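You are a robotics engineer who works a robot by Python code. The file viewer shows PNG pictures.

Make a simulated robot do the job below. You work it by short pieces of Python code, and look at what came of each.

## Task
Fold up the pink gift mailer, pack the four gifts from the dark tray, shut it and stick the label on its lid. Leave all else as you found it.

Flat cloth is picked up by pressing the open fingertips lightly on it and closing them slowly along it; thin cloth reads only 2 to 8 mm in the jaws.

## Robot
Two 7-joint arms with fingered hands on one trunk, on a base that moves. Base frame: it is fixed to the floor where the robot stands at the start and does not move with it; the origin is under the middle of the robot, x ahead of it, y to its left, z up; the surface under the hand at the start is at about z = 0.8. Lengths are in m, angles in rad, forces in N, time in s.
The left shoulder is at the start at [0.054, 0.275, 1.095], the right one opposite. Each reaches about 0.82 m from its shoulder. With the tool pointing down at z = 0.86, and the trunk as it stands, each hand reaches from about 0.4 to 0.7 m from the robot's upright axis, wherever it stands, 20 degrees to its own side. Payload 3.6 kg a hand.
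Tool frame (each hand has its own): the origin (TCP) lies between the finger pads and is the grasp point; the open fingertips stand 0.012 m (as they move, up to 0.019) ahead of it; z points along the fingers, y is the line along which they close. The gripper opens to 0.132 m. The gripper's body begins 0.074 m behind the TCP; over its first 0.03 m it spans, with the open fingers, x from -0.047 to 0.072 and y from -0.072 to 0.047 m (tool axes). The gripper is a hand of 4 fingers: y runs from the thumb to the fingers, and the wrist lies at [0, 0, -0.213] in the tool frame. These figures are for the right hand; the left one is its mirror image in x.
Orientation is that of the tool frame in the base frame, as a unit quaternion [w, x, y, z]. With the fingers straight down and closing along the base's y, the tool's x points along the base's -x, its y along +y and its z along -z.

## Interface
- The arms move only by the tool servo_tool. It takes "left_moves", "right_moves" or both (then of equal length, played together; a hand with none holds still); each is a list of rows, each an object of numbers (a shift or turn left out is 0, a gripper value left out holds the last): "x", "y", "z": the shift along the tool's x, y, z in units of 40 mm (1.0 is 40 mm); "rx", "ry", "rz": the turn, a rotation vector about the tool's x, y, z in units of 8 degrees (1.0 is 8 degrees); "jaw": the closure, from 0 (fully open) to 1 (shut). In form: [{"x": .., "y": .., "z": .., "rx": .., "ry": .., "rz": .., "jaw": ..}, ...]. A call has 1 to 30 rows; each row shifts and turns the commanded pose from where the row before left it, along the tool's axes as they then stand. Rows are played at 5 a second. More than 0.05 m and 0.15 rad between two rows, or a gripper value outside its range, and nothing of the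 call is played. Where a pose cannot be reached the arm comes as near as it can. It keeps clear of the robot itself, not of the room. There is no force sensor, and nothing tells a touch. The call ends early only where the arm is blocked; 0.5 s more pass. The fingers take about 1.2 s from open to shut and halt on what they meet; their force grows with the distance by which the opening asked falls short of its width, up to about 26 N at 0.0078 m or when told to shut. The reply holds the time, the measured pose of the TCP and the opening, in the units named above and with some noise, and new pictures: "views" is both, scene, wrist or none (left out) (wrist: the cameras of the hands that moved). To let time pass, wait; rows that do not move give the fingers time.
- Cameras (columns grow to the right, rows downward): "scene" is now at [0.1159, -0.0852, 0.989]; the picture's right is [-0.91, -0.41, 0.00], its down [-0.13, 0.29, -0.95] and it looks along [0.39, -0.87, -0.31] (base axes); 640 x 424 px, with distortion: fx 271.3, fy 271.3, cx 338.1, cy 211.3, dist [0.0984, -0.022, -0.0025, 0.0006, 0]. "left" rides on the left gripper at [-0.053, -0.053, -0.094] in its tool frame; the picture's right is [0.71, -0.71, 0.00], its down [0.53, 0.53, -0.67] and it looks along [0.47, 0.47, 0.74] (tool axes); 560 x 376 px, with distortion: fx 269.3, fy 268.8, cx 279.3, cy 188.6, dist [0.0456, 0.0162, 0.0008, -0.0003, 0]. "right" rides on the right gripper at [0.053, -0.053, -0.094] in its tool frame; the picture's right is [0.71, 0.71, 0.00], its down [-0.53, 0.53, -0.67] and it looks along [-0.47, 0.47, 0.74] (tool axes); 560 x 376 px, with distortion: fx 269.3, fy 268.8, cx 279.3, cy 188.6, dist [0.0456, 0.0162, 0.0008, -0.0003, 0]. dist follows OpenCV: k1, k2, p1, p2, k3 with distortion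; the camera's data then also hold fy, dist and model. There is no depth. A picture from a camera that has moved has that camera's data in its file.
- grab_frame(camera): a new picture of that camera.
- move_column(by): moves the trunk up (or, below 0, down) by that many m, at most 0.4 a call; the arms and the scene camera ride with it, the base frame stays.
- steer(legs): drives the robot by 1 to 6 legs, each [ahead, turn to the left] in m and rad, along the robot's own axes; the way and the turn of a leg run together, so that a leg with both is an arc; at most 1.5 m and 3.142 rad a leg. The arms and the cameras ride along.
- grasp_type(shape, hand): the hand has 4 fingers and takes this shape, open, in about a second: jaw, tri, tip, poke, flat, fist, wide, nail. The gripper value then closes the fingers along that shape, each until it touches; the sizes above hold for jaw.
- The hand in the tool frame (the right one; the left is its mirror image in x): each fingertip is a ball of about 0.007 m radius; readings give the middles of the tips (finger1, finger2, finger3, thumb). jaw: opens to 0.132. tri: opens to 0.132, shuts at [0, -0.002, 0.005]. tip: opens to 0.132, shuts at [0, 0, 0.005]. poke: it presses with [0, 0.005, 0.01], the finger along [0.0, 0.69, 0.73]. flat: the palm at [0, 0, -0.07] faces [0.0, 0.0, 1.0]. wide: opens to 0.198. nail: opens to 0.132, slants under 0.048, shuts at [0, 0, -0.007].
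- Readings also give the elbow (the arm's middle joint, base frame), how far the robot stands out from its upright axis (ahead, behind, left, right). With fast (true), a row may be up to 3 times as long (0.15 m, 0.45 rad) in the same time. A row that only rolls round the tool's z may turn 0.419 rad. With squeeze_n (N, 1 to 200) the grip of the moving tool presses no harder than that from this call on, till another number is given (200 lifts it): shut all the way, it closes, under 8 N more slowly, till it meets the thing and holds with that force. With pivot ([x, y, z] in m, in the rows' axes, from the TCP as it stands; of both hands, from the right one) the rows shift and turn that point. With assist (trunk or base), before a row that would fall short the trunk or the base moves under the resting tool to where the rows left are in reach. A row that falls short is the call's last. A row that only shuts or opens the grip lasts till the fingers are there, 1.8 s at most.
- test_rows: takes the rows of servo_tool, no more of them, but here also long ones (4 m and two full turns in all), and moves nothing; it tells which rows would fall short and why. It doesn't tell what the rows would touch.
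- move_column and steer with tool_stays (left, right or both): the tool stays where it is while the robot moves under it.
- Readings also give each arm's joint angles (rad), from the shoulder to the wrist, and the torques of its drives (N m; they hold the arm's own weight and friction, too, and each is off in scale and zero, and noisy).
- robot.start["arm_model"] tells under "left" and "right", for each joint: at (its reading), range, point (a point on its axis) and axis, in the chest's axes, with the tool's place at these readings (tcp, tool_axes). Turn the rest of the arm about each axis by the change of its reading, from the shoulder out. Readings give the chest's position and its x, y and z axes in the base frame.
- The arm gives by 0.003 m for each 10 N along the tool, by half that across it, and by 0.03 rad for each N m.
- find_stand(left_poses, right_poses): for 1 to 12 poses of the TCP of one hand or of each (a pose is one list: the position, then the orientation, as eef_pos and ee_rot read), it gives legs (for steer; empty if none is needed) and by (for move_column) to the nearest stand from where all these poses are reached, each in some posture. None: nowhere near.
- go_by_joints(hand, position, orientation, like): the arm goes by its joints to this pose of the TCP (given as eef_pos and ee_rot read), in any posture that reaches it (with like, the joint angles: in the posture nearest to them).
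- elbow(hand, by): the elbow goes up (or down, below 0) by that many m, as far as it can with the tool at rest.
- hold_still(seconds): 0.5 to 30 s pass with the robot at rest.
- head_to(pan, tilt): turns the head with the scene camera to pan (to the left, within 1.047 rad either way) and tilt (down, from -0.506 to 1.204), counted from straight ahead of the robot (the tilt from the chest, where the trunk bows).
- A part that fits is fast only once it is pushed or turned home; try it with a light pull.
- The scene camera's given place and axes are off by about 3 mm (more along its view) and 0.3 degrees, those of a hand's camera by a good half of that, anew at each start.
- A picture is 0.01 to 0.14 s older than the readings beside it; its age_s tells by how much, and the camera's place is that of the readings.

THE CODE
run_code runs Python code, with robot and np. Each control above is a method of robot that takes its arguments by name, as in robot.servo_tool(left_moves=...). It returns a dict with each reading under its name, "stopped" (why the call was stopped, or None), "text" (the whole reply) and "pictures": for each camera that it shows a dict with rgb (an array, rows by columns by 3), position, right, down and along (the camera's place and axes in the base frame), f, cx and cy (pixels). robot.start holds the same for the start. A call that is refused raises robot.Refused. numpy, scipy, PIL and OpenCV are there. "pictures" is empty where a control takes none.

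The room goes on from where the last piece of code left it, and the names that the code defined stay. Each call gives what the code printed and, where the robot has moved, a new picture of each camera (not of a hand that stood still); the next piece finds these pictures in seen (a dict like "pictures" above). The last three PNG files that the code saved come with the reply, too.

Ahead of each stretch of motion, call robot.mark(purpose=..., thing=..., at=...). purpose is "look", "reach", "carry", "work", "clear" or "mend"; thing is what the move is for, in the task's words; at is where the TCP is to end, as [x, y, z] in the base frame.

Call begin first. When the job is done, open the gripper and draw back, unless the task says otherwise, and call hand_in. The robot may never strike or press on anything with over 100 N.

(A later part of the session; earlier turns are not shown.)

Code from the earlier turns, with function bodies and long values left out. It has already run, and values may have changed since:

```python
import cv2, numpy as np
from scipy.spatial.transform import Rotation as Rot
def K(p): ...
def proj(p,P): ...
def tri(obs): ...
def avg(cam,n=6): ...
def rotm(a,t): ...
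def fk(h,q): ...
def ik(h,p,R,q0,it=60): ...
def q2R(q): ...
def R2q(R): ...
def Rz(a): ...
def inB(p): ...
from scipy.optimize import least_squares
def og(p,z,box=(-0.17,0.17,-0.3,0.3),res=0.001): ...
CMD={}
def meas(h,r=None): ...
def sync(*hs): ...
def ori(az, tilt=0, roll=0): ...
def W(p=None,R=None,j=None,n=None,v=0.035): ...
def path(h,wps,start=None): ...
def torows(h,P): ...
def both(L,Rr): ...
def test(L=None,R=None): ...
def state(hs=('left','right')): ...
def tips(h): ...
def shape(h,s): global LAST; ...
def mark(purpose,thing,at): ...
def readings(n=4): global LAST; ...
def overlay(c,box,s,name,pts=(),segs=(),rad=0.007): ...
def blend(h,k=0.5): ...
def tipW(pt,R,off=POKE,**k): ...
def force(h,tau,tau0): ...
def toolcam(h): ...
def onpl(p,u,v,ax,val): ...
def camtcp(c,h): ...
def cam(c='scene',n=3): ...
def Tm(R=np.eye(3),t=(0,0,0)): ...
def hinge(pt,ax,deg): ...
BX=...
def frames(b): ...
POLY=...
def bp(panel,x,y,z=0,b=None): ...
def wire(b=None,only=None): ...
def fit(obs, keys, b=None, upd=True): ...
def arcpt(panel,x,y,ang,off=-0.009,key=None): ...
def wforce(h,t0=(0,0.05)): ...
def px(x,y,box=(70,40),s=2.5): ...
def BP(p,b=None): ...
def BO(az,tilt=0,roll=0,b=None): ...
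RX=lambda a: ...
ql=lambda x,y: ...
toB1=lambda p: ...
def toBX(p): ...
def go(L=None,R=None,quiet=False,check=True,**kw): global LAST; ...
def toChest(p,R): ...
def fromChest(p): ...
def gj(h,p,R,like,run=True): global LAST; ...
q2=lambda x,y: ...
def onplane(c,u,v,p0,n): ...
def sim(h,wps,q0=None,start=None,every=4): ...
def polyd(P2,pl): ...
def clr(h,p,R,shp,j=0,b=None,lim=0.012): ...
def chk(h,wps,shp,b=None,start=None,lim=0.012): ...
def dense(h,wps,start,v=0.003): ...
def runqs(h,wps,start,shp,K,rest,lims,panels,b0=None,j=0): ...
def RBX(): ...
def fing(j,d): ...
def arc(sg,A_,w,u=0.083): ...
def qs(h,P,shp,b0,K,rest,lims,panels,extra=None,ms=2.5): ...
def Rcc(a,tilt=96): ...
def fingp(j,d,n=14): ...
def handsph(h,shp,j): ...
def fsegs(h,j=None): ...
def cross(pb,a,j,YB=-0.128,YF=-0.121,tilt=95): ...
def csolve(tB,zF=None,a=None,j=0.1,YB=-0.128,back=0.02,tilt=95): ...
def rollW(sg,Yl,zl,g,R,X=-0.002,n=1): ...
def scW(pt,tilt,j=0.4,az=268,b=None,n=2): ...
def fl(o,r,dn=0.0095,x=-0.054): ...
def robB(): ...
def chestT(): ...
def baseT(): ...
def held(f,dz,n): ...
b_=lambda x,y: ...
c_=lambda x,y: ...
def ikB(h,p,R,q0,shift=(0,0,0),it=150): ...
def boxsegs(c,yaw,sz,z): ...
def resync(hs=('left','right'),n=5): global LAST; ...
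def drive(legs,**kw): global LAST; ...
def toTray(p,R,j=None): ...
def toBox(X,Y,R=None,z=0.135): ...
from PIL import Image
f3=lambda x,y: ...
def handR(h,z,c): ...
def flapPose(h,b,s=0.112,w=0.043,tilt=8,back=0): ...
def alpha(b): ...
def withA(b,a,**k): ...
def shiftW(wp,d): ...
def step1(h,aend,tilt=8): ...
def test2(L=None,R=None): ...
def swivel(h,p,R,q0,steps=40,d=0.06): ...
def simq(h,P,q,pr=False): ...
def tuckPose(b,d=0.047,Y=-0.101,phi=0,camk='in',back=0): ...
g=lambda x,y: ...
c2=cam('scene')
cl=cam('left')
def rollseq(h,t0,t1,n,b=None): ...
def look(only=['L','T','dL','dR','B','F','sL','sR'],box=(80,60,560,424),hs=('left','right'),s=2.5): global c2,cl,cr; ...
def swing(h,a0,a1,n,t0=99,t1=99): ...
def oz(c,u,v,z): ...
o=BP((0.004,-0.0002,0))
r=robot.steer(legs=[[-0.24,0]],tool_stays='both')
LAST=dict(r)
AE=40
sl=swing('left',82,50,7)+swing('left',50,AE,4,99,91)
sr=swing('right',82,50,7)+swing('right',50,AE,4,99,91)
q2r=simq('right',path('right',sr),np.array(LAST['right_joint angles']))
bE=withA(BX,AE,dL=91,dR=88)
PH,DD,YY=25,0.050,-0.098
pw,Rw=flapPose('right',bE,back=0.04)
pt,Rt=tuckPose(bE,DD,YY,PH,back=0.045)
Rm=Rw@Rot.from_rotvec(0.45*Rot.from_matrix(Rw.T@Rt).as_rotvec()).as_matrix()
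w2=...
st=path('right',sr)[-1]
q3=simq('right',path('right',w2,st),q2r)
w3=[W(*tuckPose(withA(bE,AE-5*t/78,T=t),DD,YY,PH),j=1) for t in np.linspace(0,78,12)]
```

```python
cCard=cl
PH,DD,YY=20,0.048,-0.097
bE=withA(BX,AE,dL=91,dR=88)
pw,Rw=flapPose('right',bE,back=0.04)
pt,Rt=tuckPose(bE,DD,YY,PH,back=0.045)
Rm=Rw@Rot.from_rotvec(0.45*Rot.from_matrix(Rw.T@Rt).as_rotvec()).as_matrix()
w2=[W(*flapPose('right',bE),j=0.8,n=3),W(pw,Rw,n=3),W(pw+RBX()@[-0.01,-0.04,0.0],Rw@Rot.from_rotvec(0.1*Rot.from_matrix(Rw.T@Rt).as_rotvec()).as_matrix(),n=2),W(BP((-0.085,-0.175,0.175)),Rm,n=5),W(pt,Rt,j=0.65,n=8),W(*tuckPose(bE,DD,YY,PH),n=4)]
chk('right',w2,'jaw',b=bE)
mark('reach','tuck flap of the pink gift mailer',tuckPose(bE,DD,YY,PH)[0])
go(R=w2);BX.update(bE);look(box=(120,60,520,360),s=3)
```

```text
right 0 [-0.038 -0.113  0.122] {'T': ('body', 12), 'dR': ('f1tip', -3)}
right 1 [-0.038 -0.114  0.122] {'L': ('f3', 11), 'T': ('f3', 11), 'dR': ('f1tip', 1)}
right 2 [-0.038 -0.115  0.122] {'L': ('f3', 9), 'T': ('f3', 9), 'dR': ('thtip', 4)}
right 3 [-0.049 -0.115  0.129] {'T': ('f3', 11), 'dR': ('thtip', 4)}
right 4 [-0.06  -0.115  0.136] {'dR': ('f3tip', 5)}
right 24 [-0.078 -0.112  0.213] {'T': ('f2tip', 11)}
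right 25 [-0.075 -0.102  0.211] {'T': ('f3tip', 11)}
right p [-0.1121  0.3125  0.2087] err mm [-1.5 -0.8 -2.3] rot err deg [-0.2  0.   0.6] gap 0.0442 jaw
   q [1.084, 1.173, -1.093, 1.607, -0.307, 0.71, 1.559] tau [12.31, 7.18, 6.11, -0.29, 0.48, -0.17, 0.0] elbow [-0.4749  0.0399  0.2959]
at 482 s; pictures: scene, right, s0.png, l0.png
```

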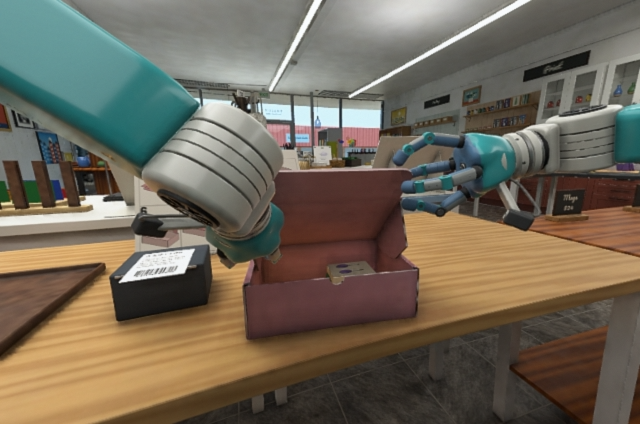

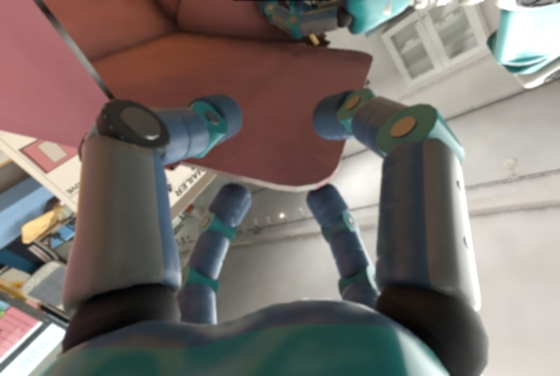

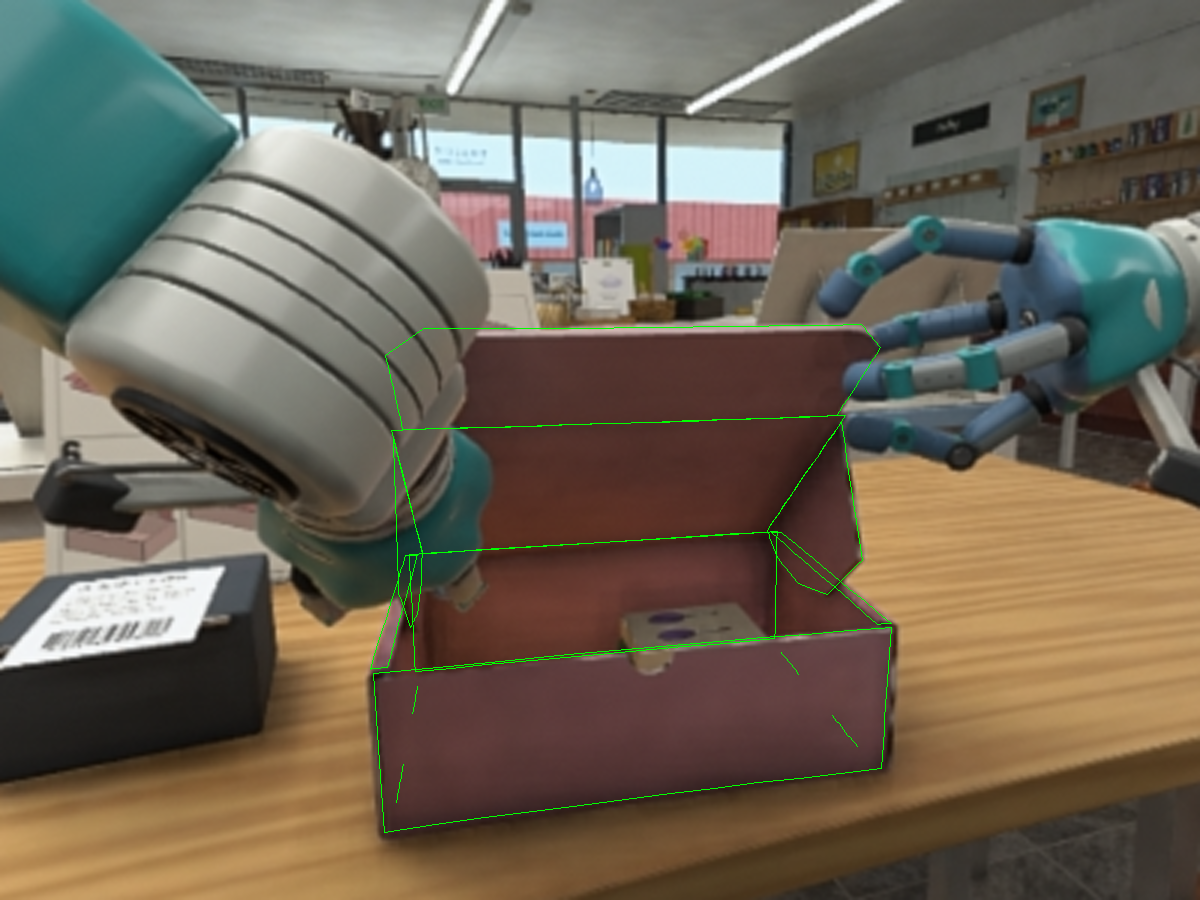

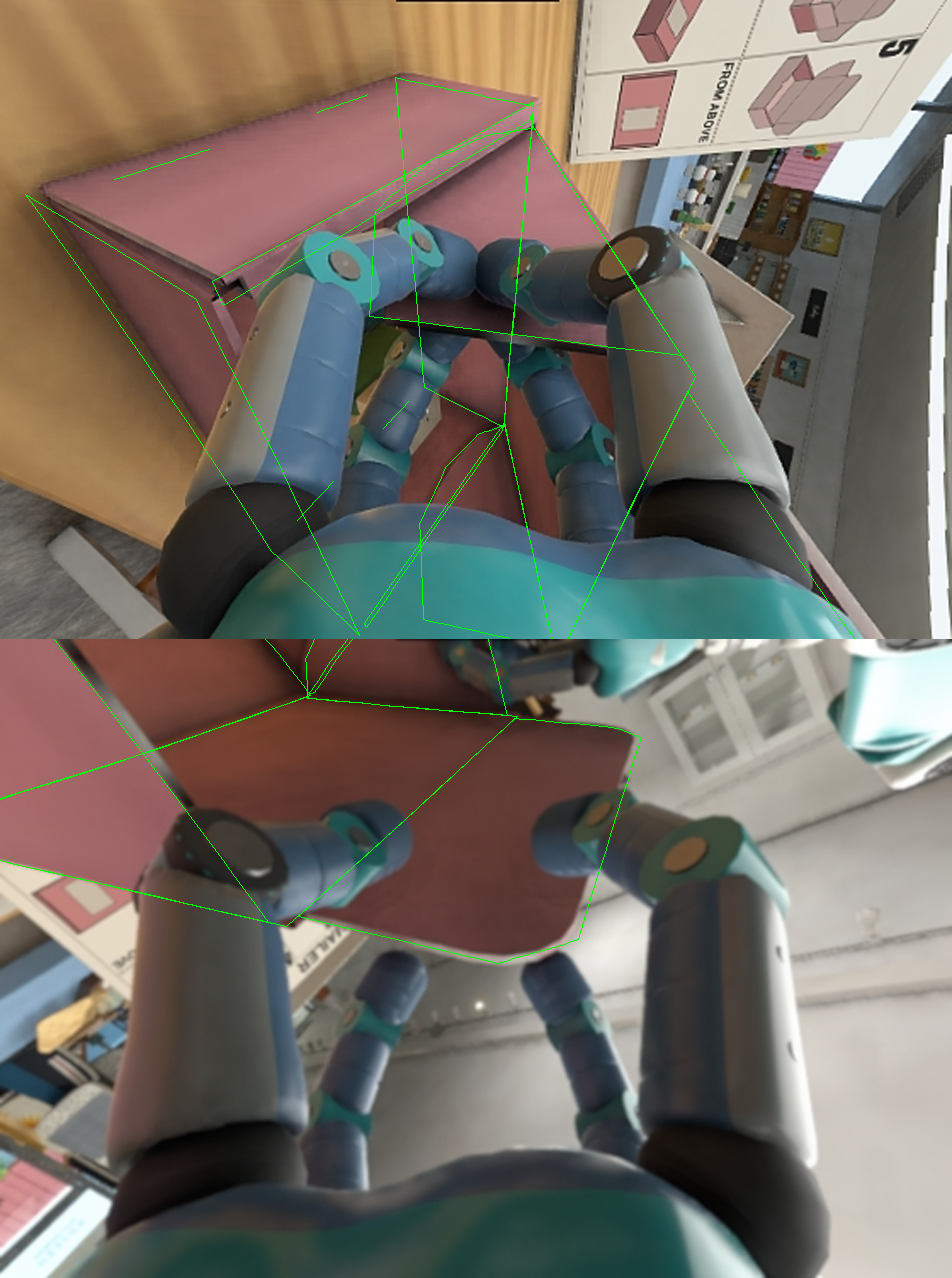

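```python
print(toBX(oz(cl,*px(214,300,(0,0),1.7),0.081)))
def gj_(g):
    js=np.linspace(0,1,101);gs=(0.073-0.066*js-0.012*js*(1-js))*0.7071;return float(np.interp(-g,-gs,js))
def strad(b,d=0.048,e=0.05,Y=0.0,extra=0.0,up=0.0,off=0.0082):
    T=frames(b);Pf=(T['T']@[0.31+d,Y,-off,1])[:3];Pr=(T['L']@[0.31-e,Y,-off,1])[:3]
    u=Pr-Pf;g=np.linalg.norm(u)/2;u/=2*g;yv=T['L'][:3,1];z=-np.cross(u,yv)
    return W((Pf+Pr)/2-z*(0.005+up),handR('left',z,yv),j=gj_(g+extra))
YY=-0.094;TE=76
for t in (72,76,80):
    b=withA(bE,AE,T=t);print(t,clr('right',*tuckPose(b,DD,YY,PH),'jaw',1,b,0.02),clr('right',*tuckPose(b,DD,YY,PH),'jaw',0.86,b,0.012))
bR=withA(bE,AE,T=TE,dL=88)
pw,Rw=flapPose('left',withA(BX,AE,dL=88),back=0.04);ws=strad(bR)
def slerp(A,B,k): return A@Rot.from_rotvec(k*Rot.from_matrix(A.T@B).as_rotvec()).as_matrix()
l1=[W(*flapPose('left',withA(BX,AE,dL=88)),j=0.8,n=3),W(pw,Rw,n=3),W(pw+RBX()@[-0.005,0.055,0.01],slerp(Rw,ws['R'],0.08),n=3)]
l2=[W(BP((-0.055,0.165,0.22)),slerp(Rw,ws['R'],0.6),j=0.5,n=5),W(BP((-0.04,0.08,0.235)),slerp(Rw,ws['R'],0.9),j=0.2,n=4),dict(strad(bR,extra=0.005,up=0.04),n=4),dict(strad(bR,extra=0.003,up=0.004),n=3)]
chk('left',l1+l2[:1],'jaw',b=withA(BX,AE,dL=88));print('--');chk('left',l2,'jaw',b=bR,start=path('left',l1)[-1])
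l3=[strad(withA(bR,a,T=t)) for a,t in [(40,76),(38,83),(36,90),(34,96),(32,101),(30,104),(26,104),(22,102)]]
for w,(a,t) in zip(l3,[(40,76),(38,83),(36,90),(34,96),(32,101),(30,104),(26,104),(22,102)]):
    b=withA(bR,a,T=t);print(a,t,toBX(w['p']).round(4),round(w['j'],2),'tilt',round(np.degrees(np.arccos(-w['R'][2,2])),1),'tip',toBX(bp('T',0.383,0,0,b)).round(4),clr('left',w['p'],w['R'],'jaw',w['j'],b,0.01))
simq('left',path('left',l1+l2+l3),np.array(LAST['left_joint angles']));print(test2(L=l1+l2+l3))
```

```text
[-0.0799  0.1194  0.081 ]
72 {'T': ('f3tip', -4), 'dR': ('th', 10)} {'T': ('f3tip', 2), 'dR': ('th', 4)}
76 {'T': ('thtip', -4), 'dR': ('th', 7)} {'T': ('thtip', 2), 'dR': ('th', 1)}
80 {'F': ('f1', 17), 'T': ('thtip', -4), 'eFR': ('f1', 18), 'oR': ('f1', 17), 'sR': ('f1', 18), 'iR': ('f1', 20), 'dR': ('th', 4)} {'F': ('f1', 11), 'T': ('thtip', 2), 'eFR': ('f1', 12), 'oR': ('f1', 11), 'dR': ('th', -1)}
left 0 [-0.038  0.113  0.122] {'T': ('body', 12), 'dL': ('f1tip', -3)}
left 1 [-0.038  0.114  0.122] {'L': ('f3', 11), 'T': ('f3', 11), 'dL': ('f1tip', 1)}
left 2 [-0.038  0.115  0.122] {'L': ('f3', 9), 'T': ('f3', 9), 'dL': ('f3tip', 4)}
left 3 [-0.049  0.115  0.129] {'T': ('f3', 11), 'dL': ('f3tip', 4)}
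left 4 [-0.06   0.115  0.136] {'dL': ('f3tip', 5)}
--
left 15 [-0.037 -0.     0.164] {'L': ('f3tip', 5), 'T': ('f1tip', 4)}
40 76 [-0.0369  0.      0.1596] 0.15 tilt 2.8 tip [-0.0962 -0.      0.1354] {'L': ('f3tip', 0), 'T': ('f1tip', 0)}
38 83 [-0.0383 -0.      0.153 ] 0.18 tilt 2.6 tip [-0.0921 -0.      0.1226] {'L': ('thtip', 0), 'T': ('f2tip', 0)}
36 90 [-0.0392  0.      0.1465] 0.21 tilt 8.0 tip [-0.0866  0.      0.1109] {'L': ('f3tip', 0), 'T': ('f1tip', 0)}
34 96 [-0.0397 -0.      0.1406] 0.24 tilt 12.9 tip [-0.081  -0.      0.1011] {'L': ('f3tip', 0), 'T': ('f1tip', 0)}
32 101 [-0.0402 -0.      0.1351] 0.27 tilt 17.3 tip [-0.0758 -0.      0.0929] {'L': ('f3tip', 0), 'T': ('f1tip', 0)}
30 104 [-0.041   0.      0.1303] 0.28 tilt 20.8 tip [-0.0725  0.      0.0863] {'L': ('f3tip', 0), 'T': ('f1tip', 0)}
26 104 [-0.0443 -0.      0.1217] 0.28 tilt 24.8 tip [-0.0726  0.      0.0757] {'L': ('f3tip', 0), 'T': ('f1tip', 0)}
22 102 [-0.0476  0.      0.1132] 0.27 tilt 27.8 tip [-0.0744  0.      0.0654] {'F': ('f2tip', 4), 'L': ('f3tip', 0), 'T': ('f1tip', 0)}
left min [ 1.81 -0.05 -1.9   0.19 -2.51  1.04  1.45] max [ 2.    0.77 -1.56  2.07 -1.11  1.67  2.93] end [ 1.94  0.15 -1.85  1.14 -1.55  1.04  2.28] err 0.0307
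left hand would fall short: row 18, 19, 20, 21, 22, 23, 24, 25, 26 (row 18: the arm would meet the robot's body; short by 0.008 m
at 482 s; pictures: scene
```

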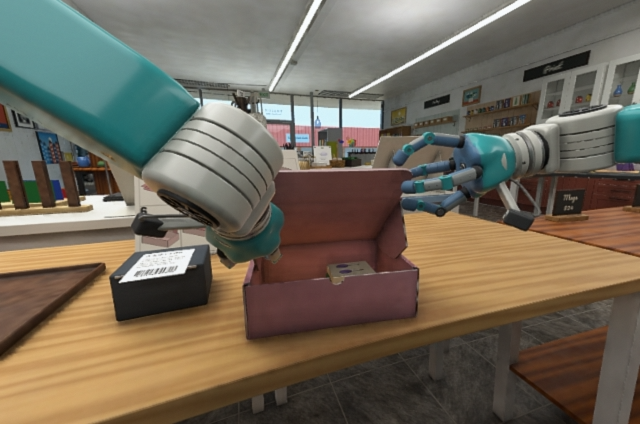

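```python
SEQ=[(40,74),(38,82),(36,89),(34,96),(32,101),(30,104),(26,104),(22,102)]
TE=74;bR=withA(bE,AE,T=TE,dL=88)
w3=[W(*tuckPose(withA(bE,AE,T=t),DD,YY,PH),j=1) for t in np.linspace(0,TE,11)]
for Ys,e in [(0.055,0.04),(0.06,0.033)]:
    ws=strad(bR,e=e,Y=Ys)
    l2=[W(BP((-0.07,0.165,0.215)),slerp(Rw,ws['R'],0.6),j=0.5,n=5),dict(strad(bR,e=e,Y=Ys+0.025,extra=0.005,up=0.045),n=5),dict(strad(bR,e=e,Y=Ys,extra=0.003,up=0.004),n=4)]
    l3=[strad(withA(bR,a,T=t),e=e,Y=Ys) for a,t in SEQ]
    chk('left',l2,'jaw',b=bR,start=path('left',l1)[-1])
    simq('left',path('left',l1+l2+l3),np.array(LAST['left_joint angles']));print(test2(L=l1+l2+l3,R=[W(n=8)]+w3))
    print([round(np.degrees(np.arccos(-w['R'][2,2])),1) for w in l3])
```

```text
left 13 [-0.041  0.055  0.168] {'L': ('f3tip', 4), 'T': ('f1tip', 4), 'dL': ('thtip', 11)}
left min [ 1.81  0.17 -1.94  0.67 -2.51  0.98  1.66] max [ 2.01  0.77 -1.6   2.07 -1.13  1.53  2.93] end [ 1.99  0.32 -1.94  1.48 -1.78  0.98  2.55] err 0.0003
every row is in reach
[np.float64(0.4), np.float64(6.9), np.float64(12.8), np.float64(18.8), np.float64(23.6), np.float64(27.4), np.float64(31.4), np.float64(34.2)]
left 13 [-0.045  0.06   0.17 ] {'L': ('f3tip', 4), 'T': ('f2tip', 4), 'dL': ('thtip', 9)}
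left min [ 1.81  0.26 -1.96  0.86 -2.51  1.    1.76] max [ 2.01  0.78 -1.61  2.07 -1.18  1.46  2.93] end [ 2.01  0.32 -1.96  1.57 -1.92  1.    2.7 ] err 0.0002
every row is in reach
[np.float64(3.9), np.float64(10.8), np.float64(17.1), np.float64(23.5), np.float64(28.7), np.float64(32.7), np.float64(36.7), np.float64(39.4)]
at 482 s; pictures: scene
```

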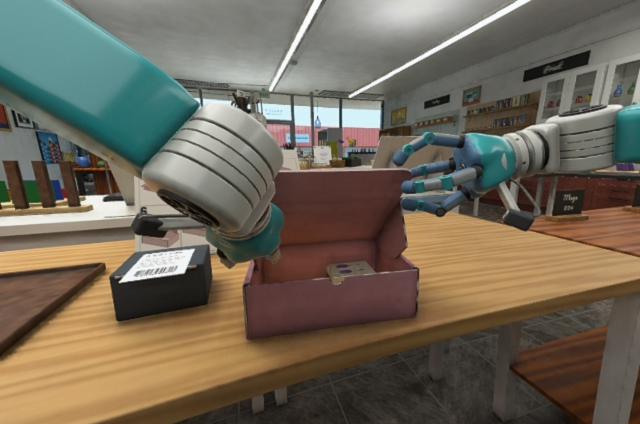

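```python
Ys,EE=0.053,0.038
ws=strad(bR,e=EE,Y=Ys)
l2=[W(BP((-0.07,0.172,0.21)),slerp(Rw,ws['R'],0.6),j=0.5,n=6),dict(strad(bR,e=EE,Y=Ys+0.02,extra=0.005,up=0.04),n=6)]
w3=[W(*tuckPose(withA(bE,AE,T=t),DD,YY,PH),j=1) for t in np.linspace(0,TE,12)[1:]]
PL=path('left',l2,path('left',l1)[-1])
for i,(p,R,j) in enumerate(PL):
    c=clr('left',p,R,'jaw',j,withA(bE,AE,dL=88,T=min(TE,TE*(i+1)/11)),0.015)
    if c: print(i,c)
blend('right',0.7)
mark('work','tuck flap of the pink gift mailer',tuckPose(bR,DD,YY,PH)[0])
go(R=[W(*tuckPose(bE,DD,YY,PH),j=0.85,n=2),W(j=1,n=3),W(n=1)],squeeze_n=22);print(LAST['right_fingertips'])
cr=cam('right');overlay(cr,(140,60,420,260),4,'a.png',segs=wire(only=['T']))
```

```text
right p [-0.109   0.3168  0.2128] err mm [1.  0.5 1.8] rot err deg [ 0.4 -0.2  0.2] gap 0.012 jaw
   q [1.082, 1.166, -1.089, 1.613, -0.302, 0.691, 1.56] tau [12.09, 7.71, 6.36, -0.08, 0.46, -0.03, 0.01] elbow [-0.4777  0.0439  0.2915]
[[0.0084, -0.0003, 0.0027], [0.0006, 0.0073, 0.0027], [-0.0084, -0.0005, 0.003], [0.0002, -0.0066, 0.0022]]
at 485 s; pictures: scene, right, a.png
```

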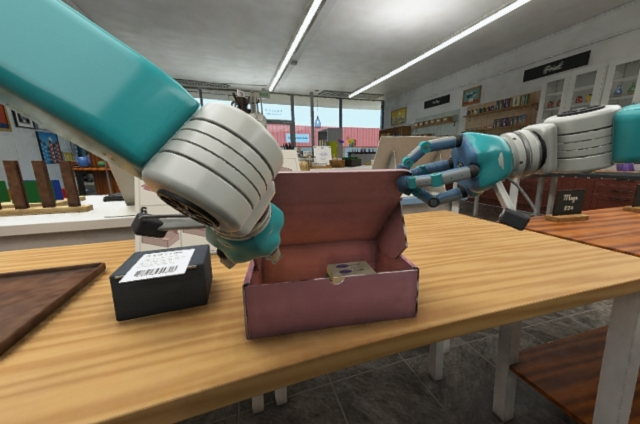

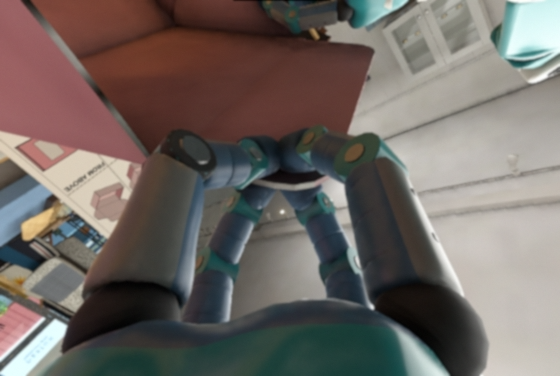

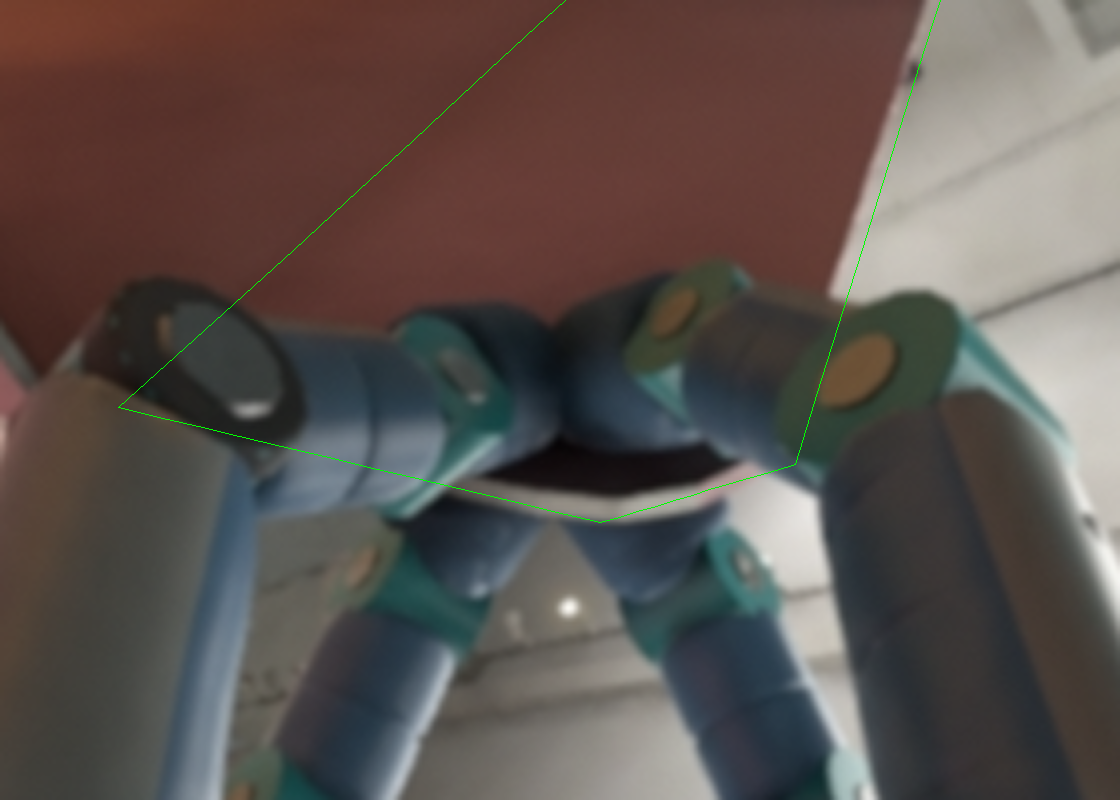

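```python
POLY['T']=[(0.31,-0.108),(0.366,-0.108),(0.383,-0.092),(0.383,0.092),(0.366,0.108),(0.31,0.108)]
go(L=l1+l2,R=[W(n=len(path('left',l1)))]+w3)
BX.update(bR);look(box=(120,60,520,360),s=3)
```

```text
left p [-0.0448  0.4769  0.2045] err mm [ 0.9 -1.6  0.3] rot err deg [-0.2  0.2 -0.3] gap 0.112 jaw
   q [1.869, 0.276, -1.475, 0.782, -1.267, 1.573, 1.703] tau [15.62, 7.02, 3.78, -2.16, -0.06, -0.1, -0.09] elbow [-0.2013  0.7253  0.4043]
right p [-0.1141  0.3153  0.1531] err mm [-0.4 -1.7  2.6] rot err deg [0.3 0.4 0.1] gap 0.0111 jaw
   q [0.565, 0.731, -0.501, 1.417, -0.469, 0.922, 0.11] tau [12.24, 6.95, 5.39, 2.79, 0.65, 0.05, -0.33] elbow [-0.5008  0.1068  0.1245]
at 489 s; pictures: scene, right, left, s0.png, l0.png
```

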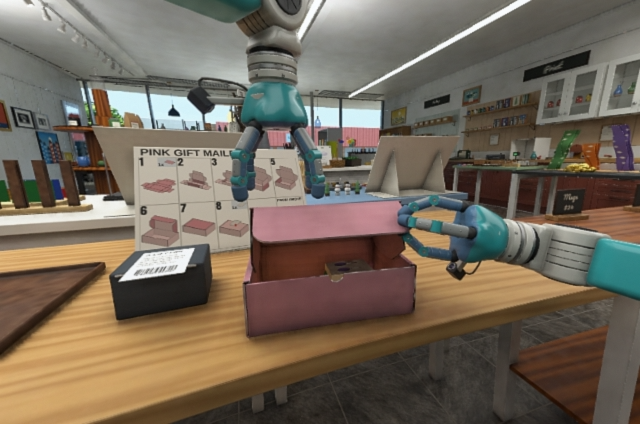

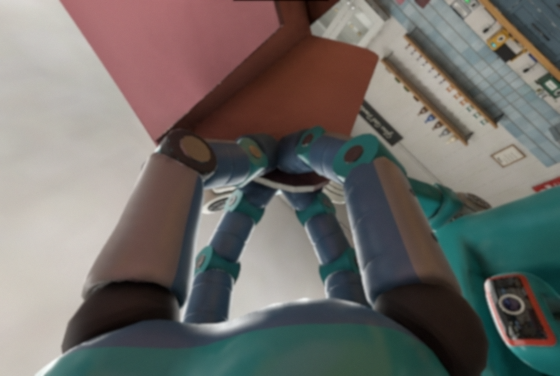

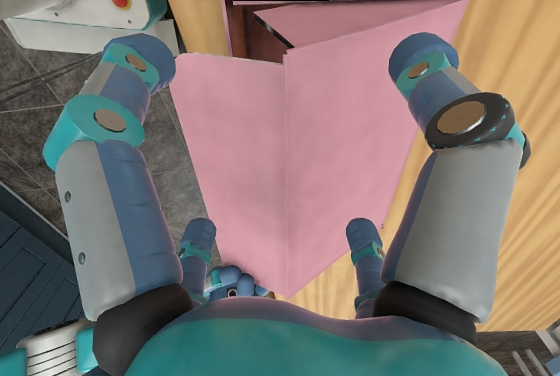

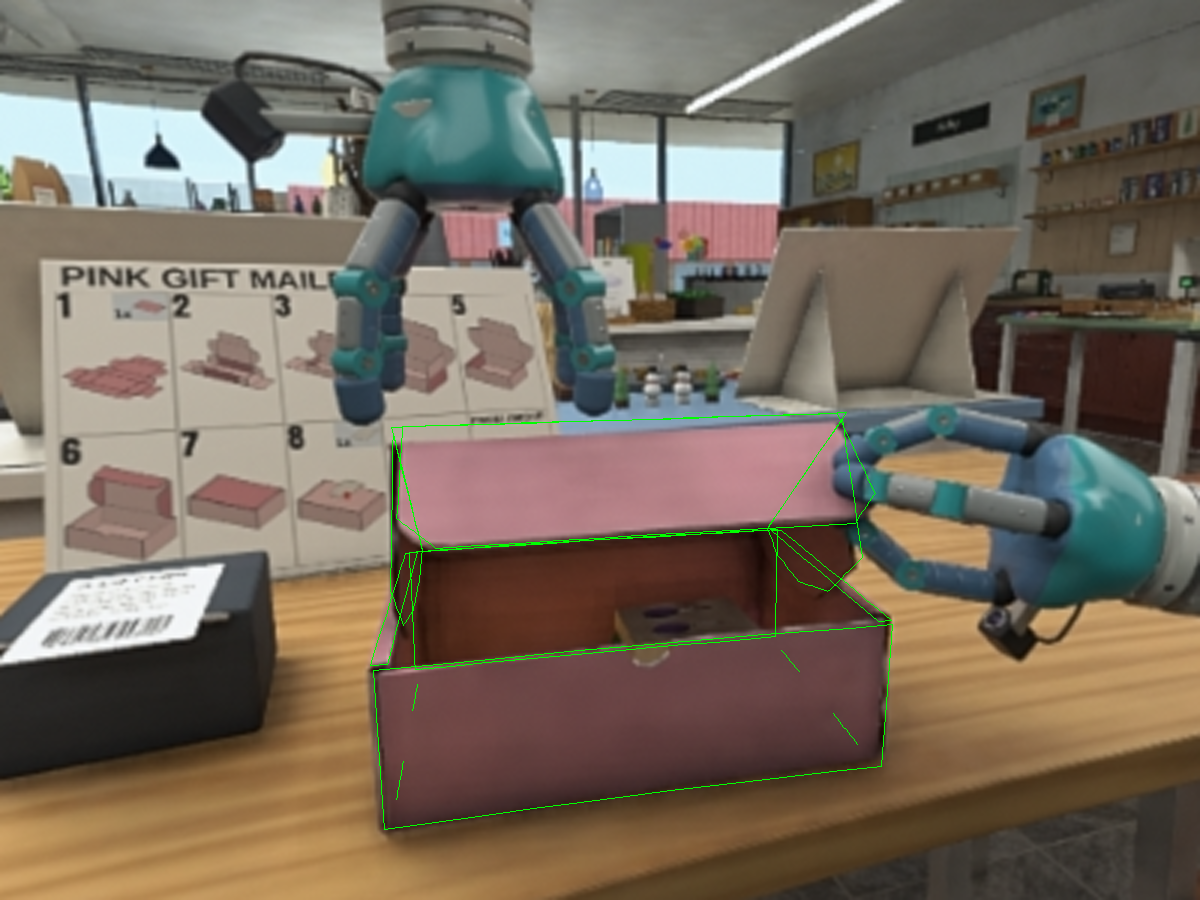

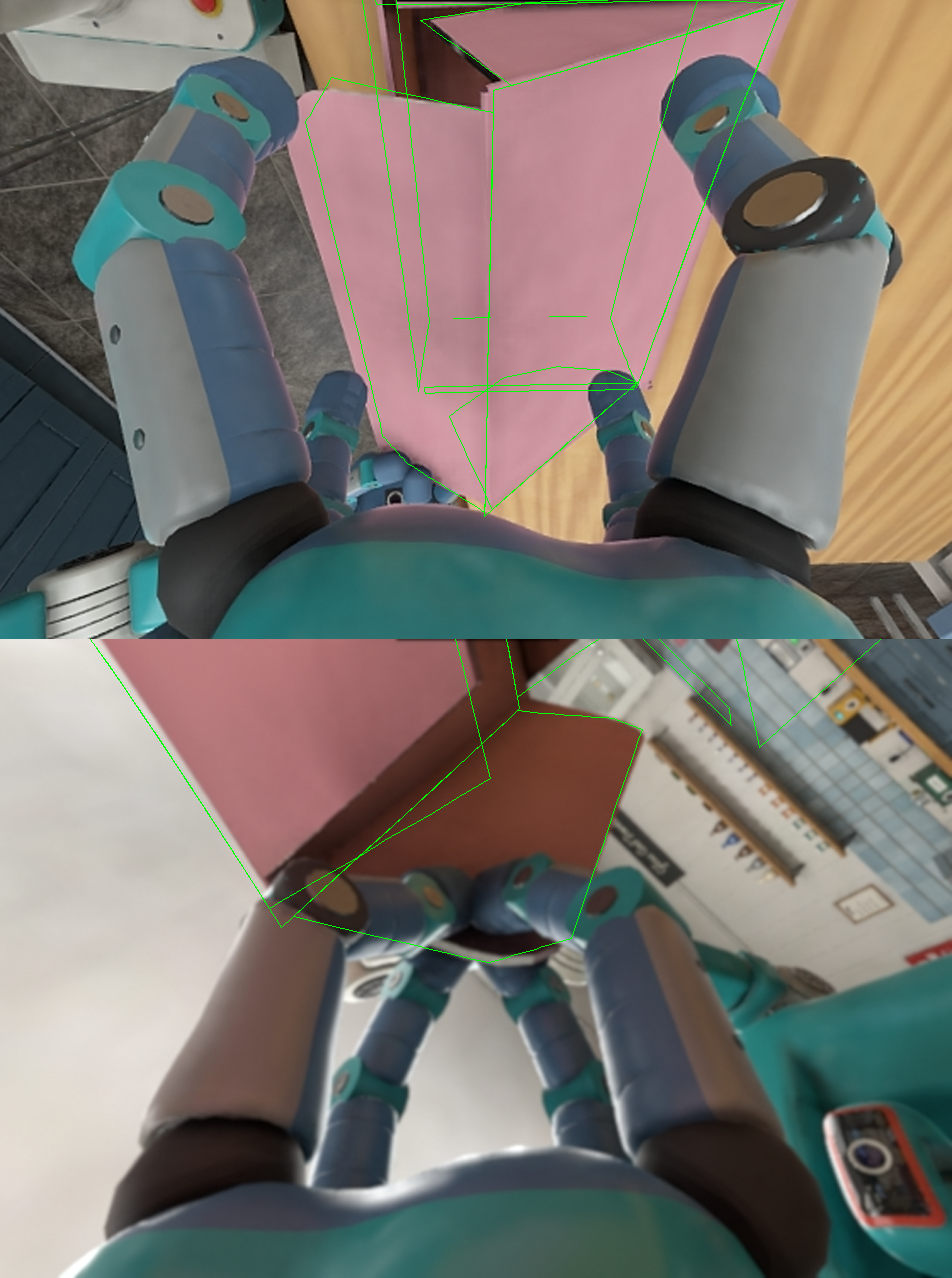

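```python
def fit2(pts,lines,keys,upd=True,b=None):
    b0=dict(b or BX);sc=np.array([0.001 if k in ('x','y','z') else 1. for k in keys])
    def res(v):
        b1=dict(b0);b1.update({k:b0[k]+x for k,x in zip(keys,v*sc)});T=frames(b1);r=[]
        for c,u,w,p,x,y in pts: r+=list(proj(c,(T[p]@[x,y,0,1])[:3])[0]-[u,w])
        for c,u,w,p,a,e in lines:
            U=proj(c,np.linspace((T[p]@[*a,0,1])[:3],(T[p]@[*e,0,1])[:3],25));i=int(np.argmin(np.linalg.norm((U[:-1]+U[1:])/2-[u,w],axis=1)))
            d=U[i+1]-U[i];d/=np.linalg.norm(d);r.append(d[0]*(w-U[i,1])-d[1]*(u-U[i,0]))
        return np.r_[r,0.02*v]
    o=least_squares(res,np.zeros(len(keys)),loss='soft_l1');b0.update({k:float(b0[k]+x) for k,x in zip(keys,o.x*sc)})
    print({k:round(b0[k],4 if k in ('x','y','z') else 1) for k in keys},'alpha',round(alpha(b0),1),'res',np.round(o.fun[:-len(keys)],1))
    if upd: BX.update(b0)
    return b0
hl=lambda x,y:px(x,y,(0,0),1.7);hr=lambda x,y:px(x,y-639,(0,0),1.7);sc_=lambda x,y:px(x,y,(120,60),3)
pts=[(cl,*hl(483,94),'L',0.31,0.113),(cl,*hl(490,513),'L',0.31,-0.113),(cl,*hl(421,21),'dL',0.281,0.182),(c2,*sc_(375,671),'F',-0.157,0.121),(c2,*sc_(886,618),'F',-0.157,-0.121)]
lines=[(cl,*hl(298,160),'T',(0.383,-0.092),(0.383,0.092)),(cl,*hl(348,330),'T',(0.383,-0.092),(0.383,0.092)),(cl,*hl(380,93),'T',(0.31,0.108),(0.366,0.108)),
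(cl,*hl(783,30),'L',(0.157,-0.113),(0.157,0.113)),(cl,*hl(680,300),'L',(0.157,-0.113),(0.157,0.113)),(cl,*hl(387,40),'F',(-0.157,-0.121),(-0.157,0.121)),
(c2,*sc_(500,438),'L',(0.31,-0.113),(0.31,0.113)),(c2,*sc_(780,423),'L',(0.31,-0.113),(0.31,0.113)),(c2,*sc_(500,546),'T',(0.383,-0.092),(0.383,0.092)),(c2,*sc_(800,526),'T',(0.383,-0.092),(0.383,0.092))]
b2=fit2(pts,lines,['x','y','th','L','T'],upd=False)
S=wire(b2,only=['L','T','dL','dR','B','F','sL','sR']);overlay(c2,(220,170,450,350),5,'s0.png',segs=S)
Image.fromarray(np.vstack([overlay(cl,(0,0,560,376),1.7,None,segs=S),overlay(cr,(0,0,560,376),1.7,None,segs=S)])).save('l0.png');print(BX['x'],BX['y'],BX['th'])
```

```text
{'x': -0.0124, 'y': 0.3975, 'th': -9.9, 'L': 53.7, 'T': 64.6} alpha 37.1 res [ 0.6 -3.6 -0.  -3.7  2.9  0.2  1.5 -1.2  0.7 -0.1  0.1 -0.5  0.8  2.   0.7  6.2 -0.4  1.  -0.1 -0.2]
-0.0175882167719698 0.39852066159289234 -11.246853565098844
at 489 s; pictures: s0.png, l0.png
```

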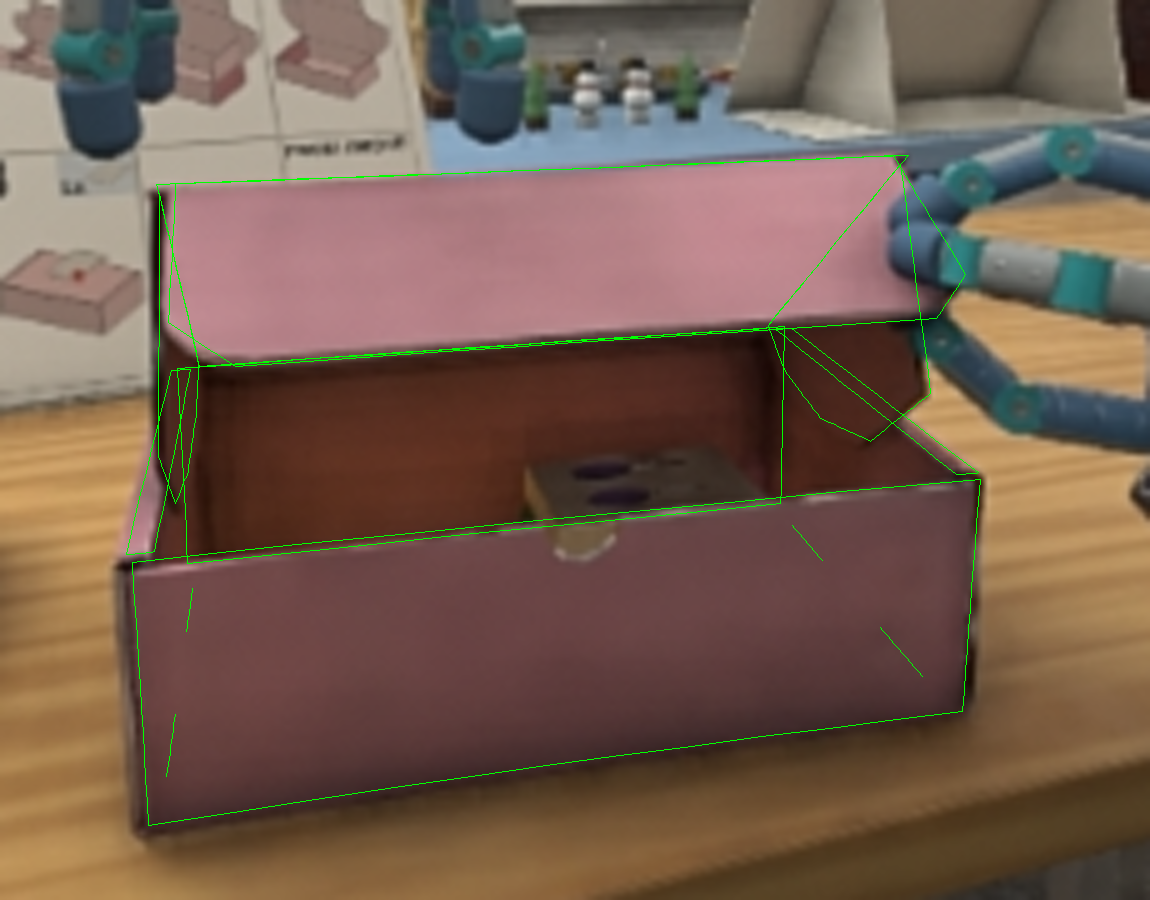

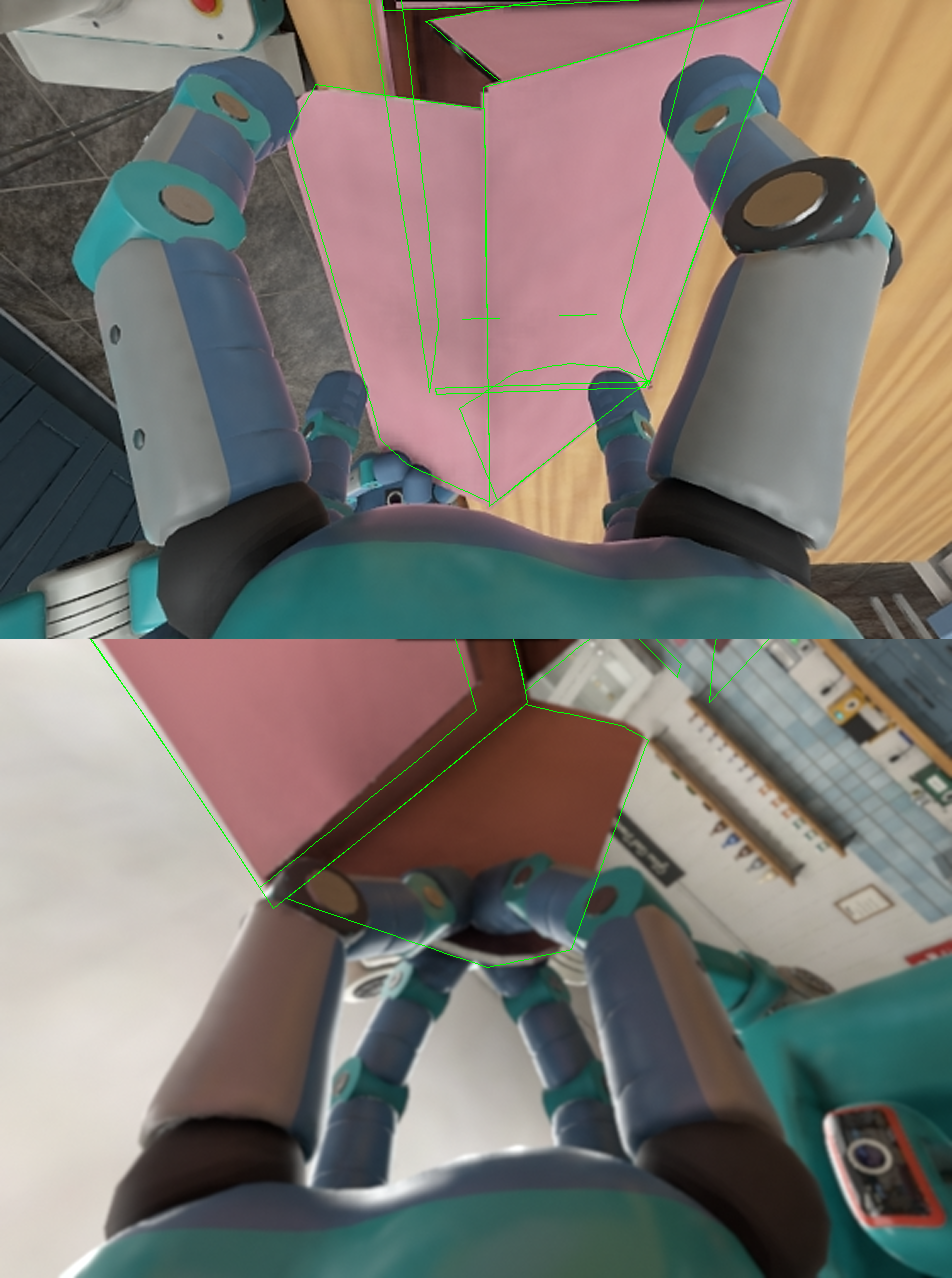

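```python
BX.update(b2);BX['y']+=0.0008
def ride(h,b0,b1,panel):
    D=frames(b1)[panel]@np.linalg.inv(frames(b0)[panel]);p,R=CMD[h];return D[:3,:3]@p+D[:3,3],D[:3,:3]@R
for t in (65,72,76):
    b=dict(BX,T=t);p,R=ride('right',BX,b,'T');print(t,clr('right',p,R,'jaw',1,b,0.02),clr('right',p,R,'jaw',0.86,b,0.012))
b=dict(BX,T=75);p,R=ride('right',BX,b,'T')
rel=[W(p-R[:,2]*0.002,R,j=0.88,n=2),W(p-R[:,2]*0.012,R,j=0.86,n=2),W(p-R[:,2]*0.03,R,n=2)]
chk('right',rel,'jaw',b=b,start=(p,R,1))
SEQ=[(37,76),(36,84),(34.5,91),(33,97),(31.5,102),(30,105)]
l3=[dict(strad(withA(BX,37,T=75),e=EE,Y=Ys,extra=0.003,up=0.004),n=4)]+[strad(withA(BX,a,T=t),e=EE,Y=Ys) for a,t in SEQ]
chk('left',l3[:1],'jaw',b=dict(BX,T=70))
simq('left',path('left',l3),np.array(LAST['left_joint angles']));print(test2(L=l3,R=[W(p,R)]+rel))
```

```text
65 {'T': ('thtip', -5), 'dR': ('th', 15)} {'T': ('thtip', -1), 'dR': ('th', 8)}
72 {'F': ('f1', 18), 'T': ('thtip', -5), 'eFR': ('f1', 19), 'oR': ('f1', 18), 'sR': ('f1', 20), 'dR': ('th', 10)} {'F': ('f1', 12), 'T': ('thtip', -1), 'dR': ('th', 4)}
76 {'F': ('f1', 13), 'T': ('thtip', -5), 'eFR': ('f1', 14), 'oR': ('f1', 13), 'sR': ('f1', 14), 'iR': ('f1', 16), 'dR': ('th', 8)} {'F': ('f1', 6), 'T': ('thtip', -1), 'eFR': ('f1', 7), 'oR': ('f1', 7), 'sR': ('f1', 9), 'iR': ('f1', 9), 'dR': ('th', 2)}
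right 0 [-0.081 -0.098  0.143] {'F': ('f1', 11), 'T': ('thtip', -3), 'eFR': ('f1', 12), 'oR': ('f1', 11), 'dR': ('th', 6)}
right 1 [-0.082 -0.099  0.142] {'F': ('f1', 8), 'T': ('thtip', -1), 'eFR': ('f1', 9), 'oR': ('f1', 9), 'sR': ('f1', 11), 'iR': ('f1', 11), 'dR': ('th', 5)}
right 2 [-0.083 -0.104  0.141] {'F': ('f1', 8), 'T': ('thtip', -1), 'eFR': ('f1', 9), 'oR': ('f1', 8), 'sR': ('f1', 10), 'iR': ('f1', 12), 'dR': ('th', 7)}
right 3 [-0.084 -0.109  0.14 ] {'F': ('f1', 8), 'T': ('thtip', 0), 'eFR': ('f1', 9), 'oR': ('f1', 8), 'sR': ('f1', 10), 'dR': ('th', 8)}
right 4 [-0.087 -0.117  0.138] {'T': ('f2tip', 3), 'oR': ('f1', 12)}
right 5 [-0.089 -0.125  0.136] {'T': ('f1tip', 9)}
left 2 [-0.047  0.058  0.172] {'T': ('f1tip', 10)}
left 3 [-0.047  0.053  0.161] {'L': ('f3tip', 4), 'T': ('f1tip', 0)}
left min [ 1.82  0.24 -1.72  0.82 -1.75  1.15  1.74] max [ 1.88  0.35 -1.49  1.37 -1.29  1.54  2.35] end [ 1.88  0.35 -1.72  1.37 -1.75  1.15  2.35] err 0.0003
every row is in reach
at 489 s; pictures: scene
```

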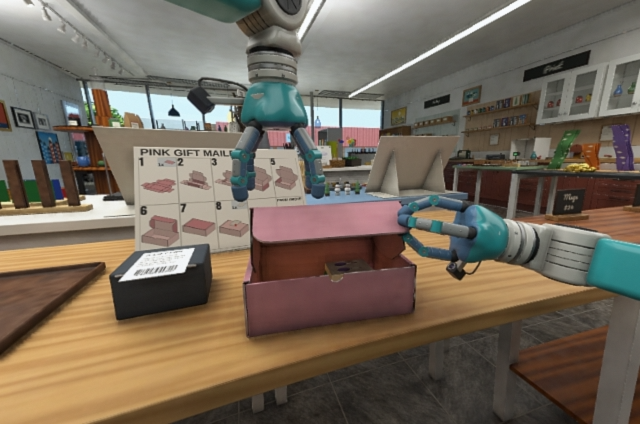

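```python
mark('work','tuck flap of the pink gift mailer',l3[1]['p'])
go(L=l3[:1]+[dict(strad(withA(BX,37.3,T=75),e=EE,Y=Ys,extra=0.0005),n=2)],R=[W(p,R,n=3)])
BX['T']=75;look(box=(220,170,450,350),s=5);print(LAST['left_fingertips'])
```

```text
left p [-0.0484  0.4589  0.1583] err mm [0.1 0.5 0.3] rot err deg [ 0.2  0.2 -0.2] gap 0.1024 jaw
   q [1.819, 0.23, -1.518, 0.826, -1.33, 1.459, 1.794] tau [15.37, 6.98, 3.3, -2.01, -0.11, -0.11, -0.02] elbow [-0.2014  0.718   0.3839]
right p [-0.1085  0.3166  0.1447] err mm [0.6 0.4 1.7] rot err deg [0.4 0.2 0.1] gap 0.0104 jaw
   q [0.578, 0.644, -0.454, 1.295, -0.487, 1.045, -0.096] tau [12.1, 6.66, 4.79, 3.0, 0.65, -0.16, -0.17] elbow [-0.4893  0.1271  0.1137]
[[-0.0588, 0.0005, 0.0048], [0.0004, 0.059, 0.0043], [0.058, 0.0005, 0.0059], [0.0005, -0.0579, 0.0061]]
at 491 s; pictures: scene, right, left, s0.png, l0.png
```

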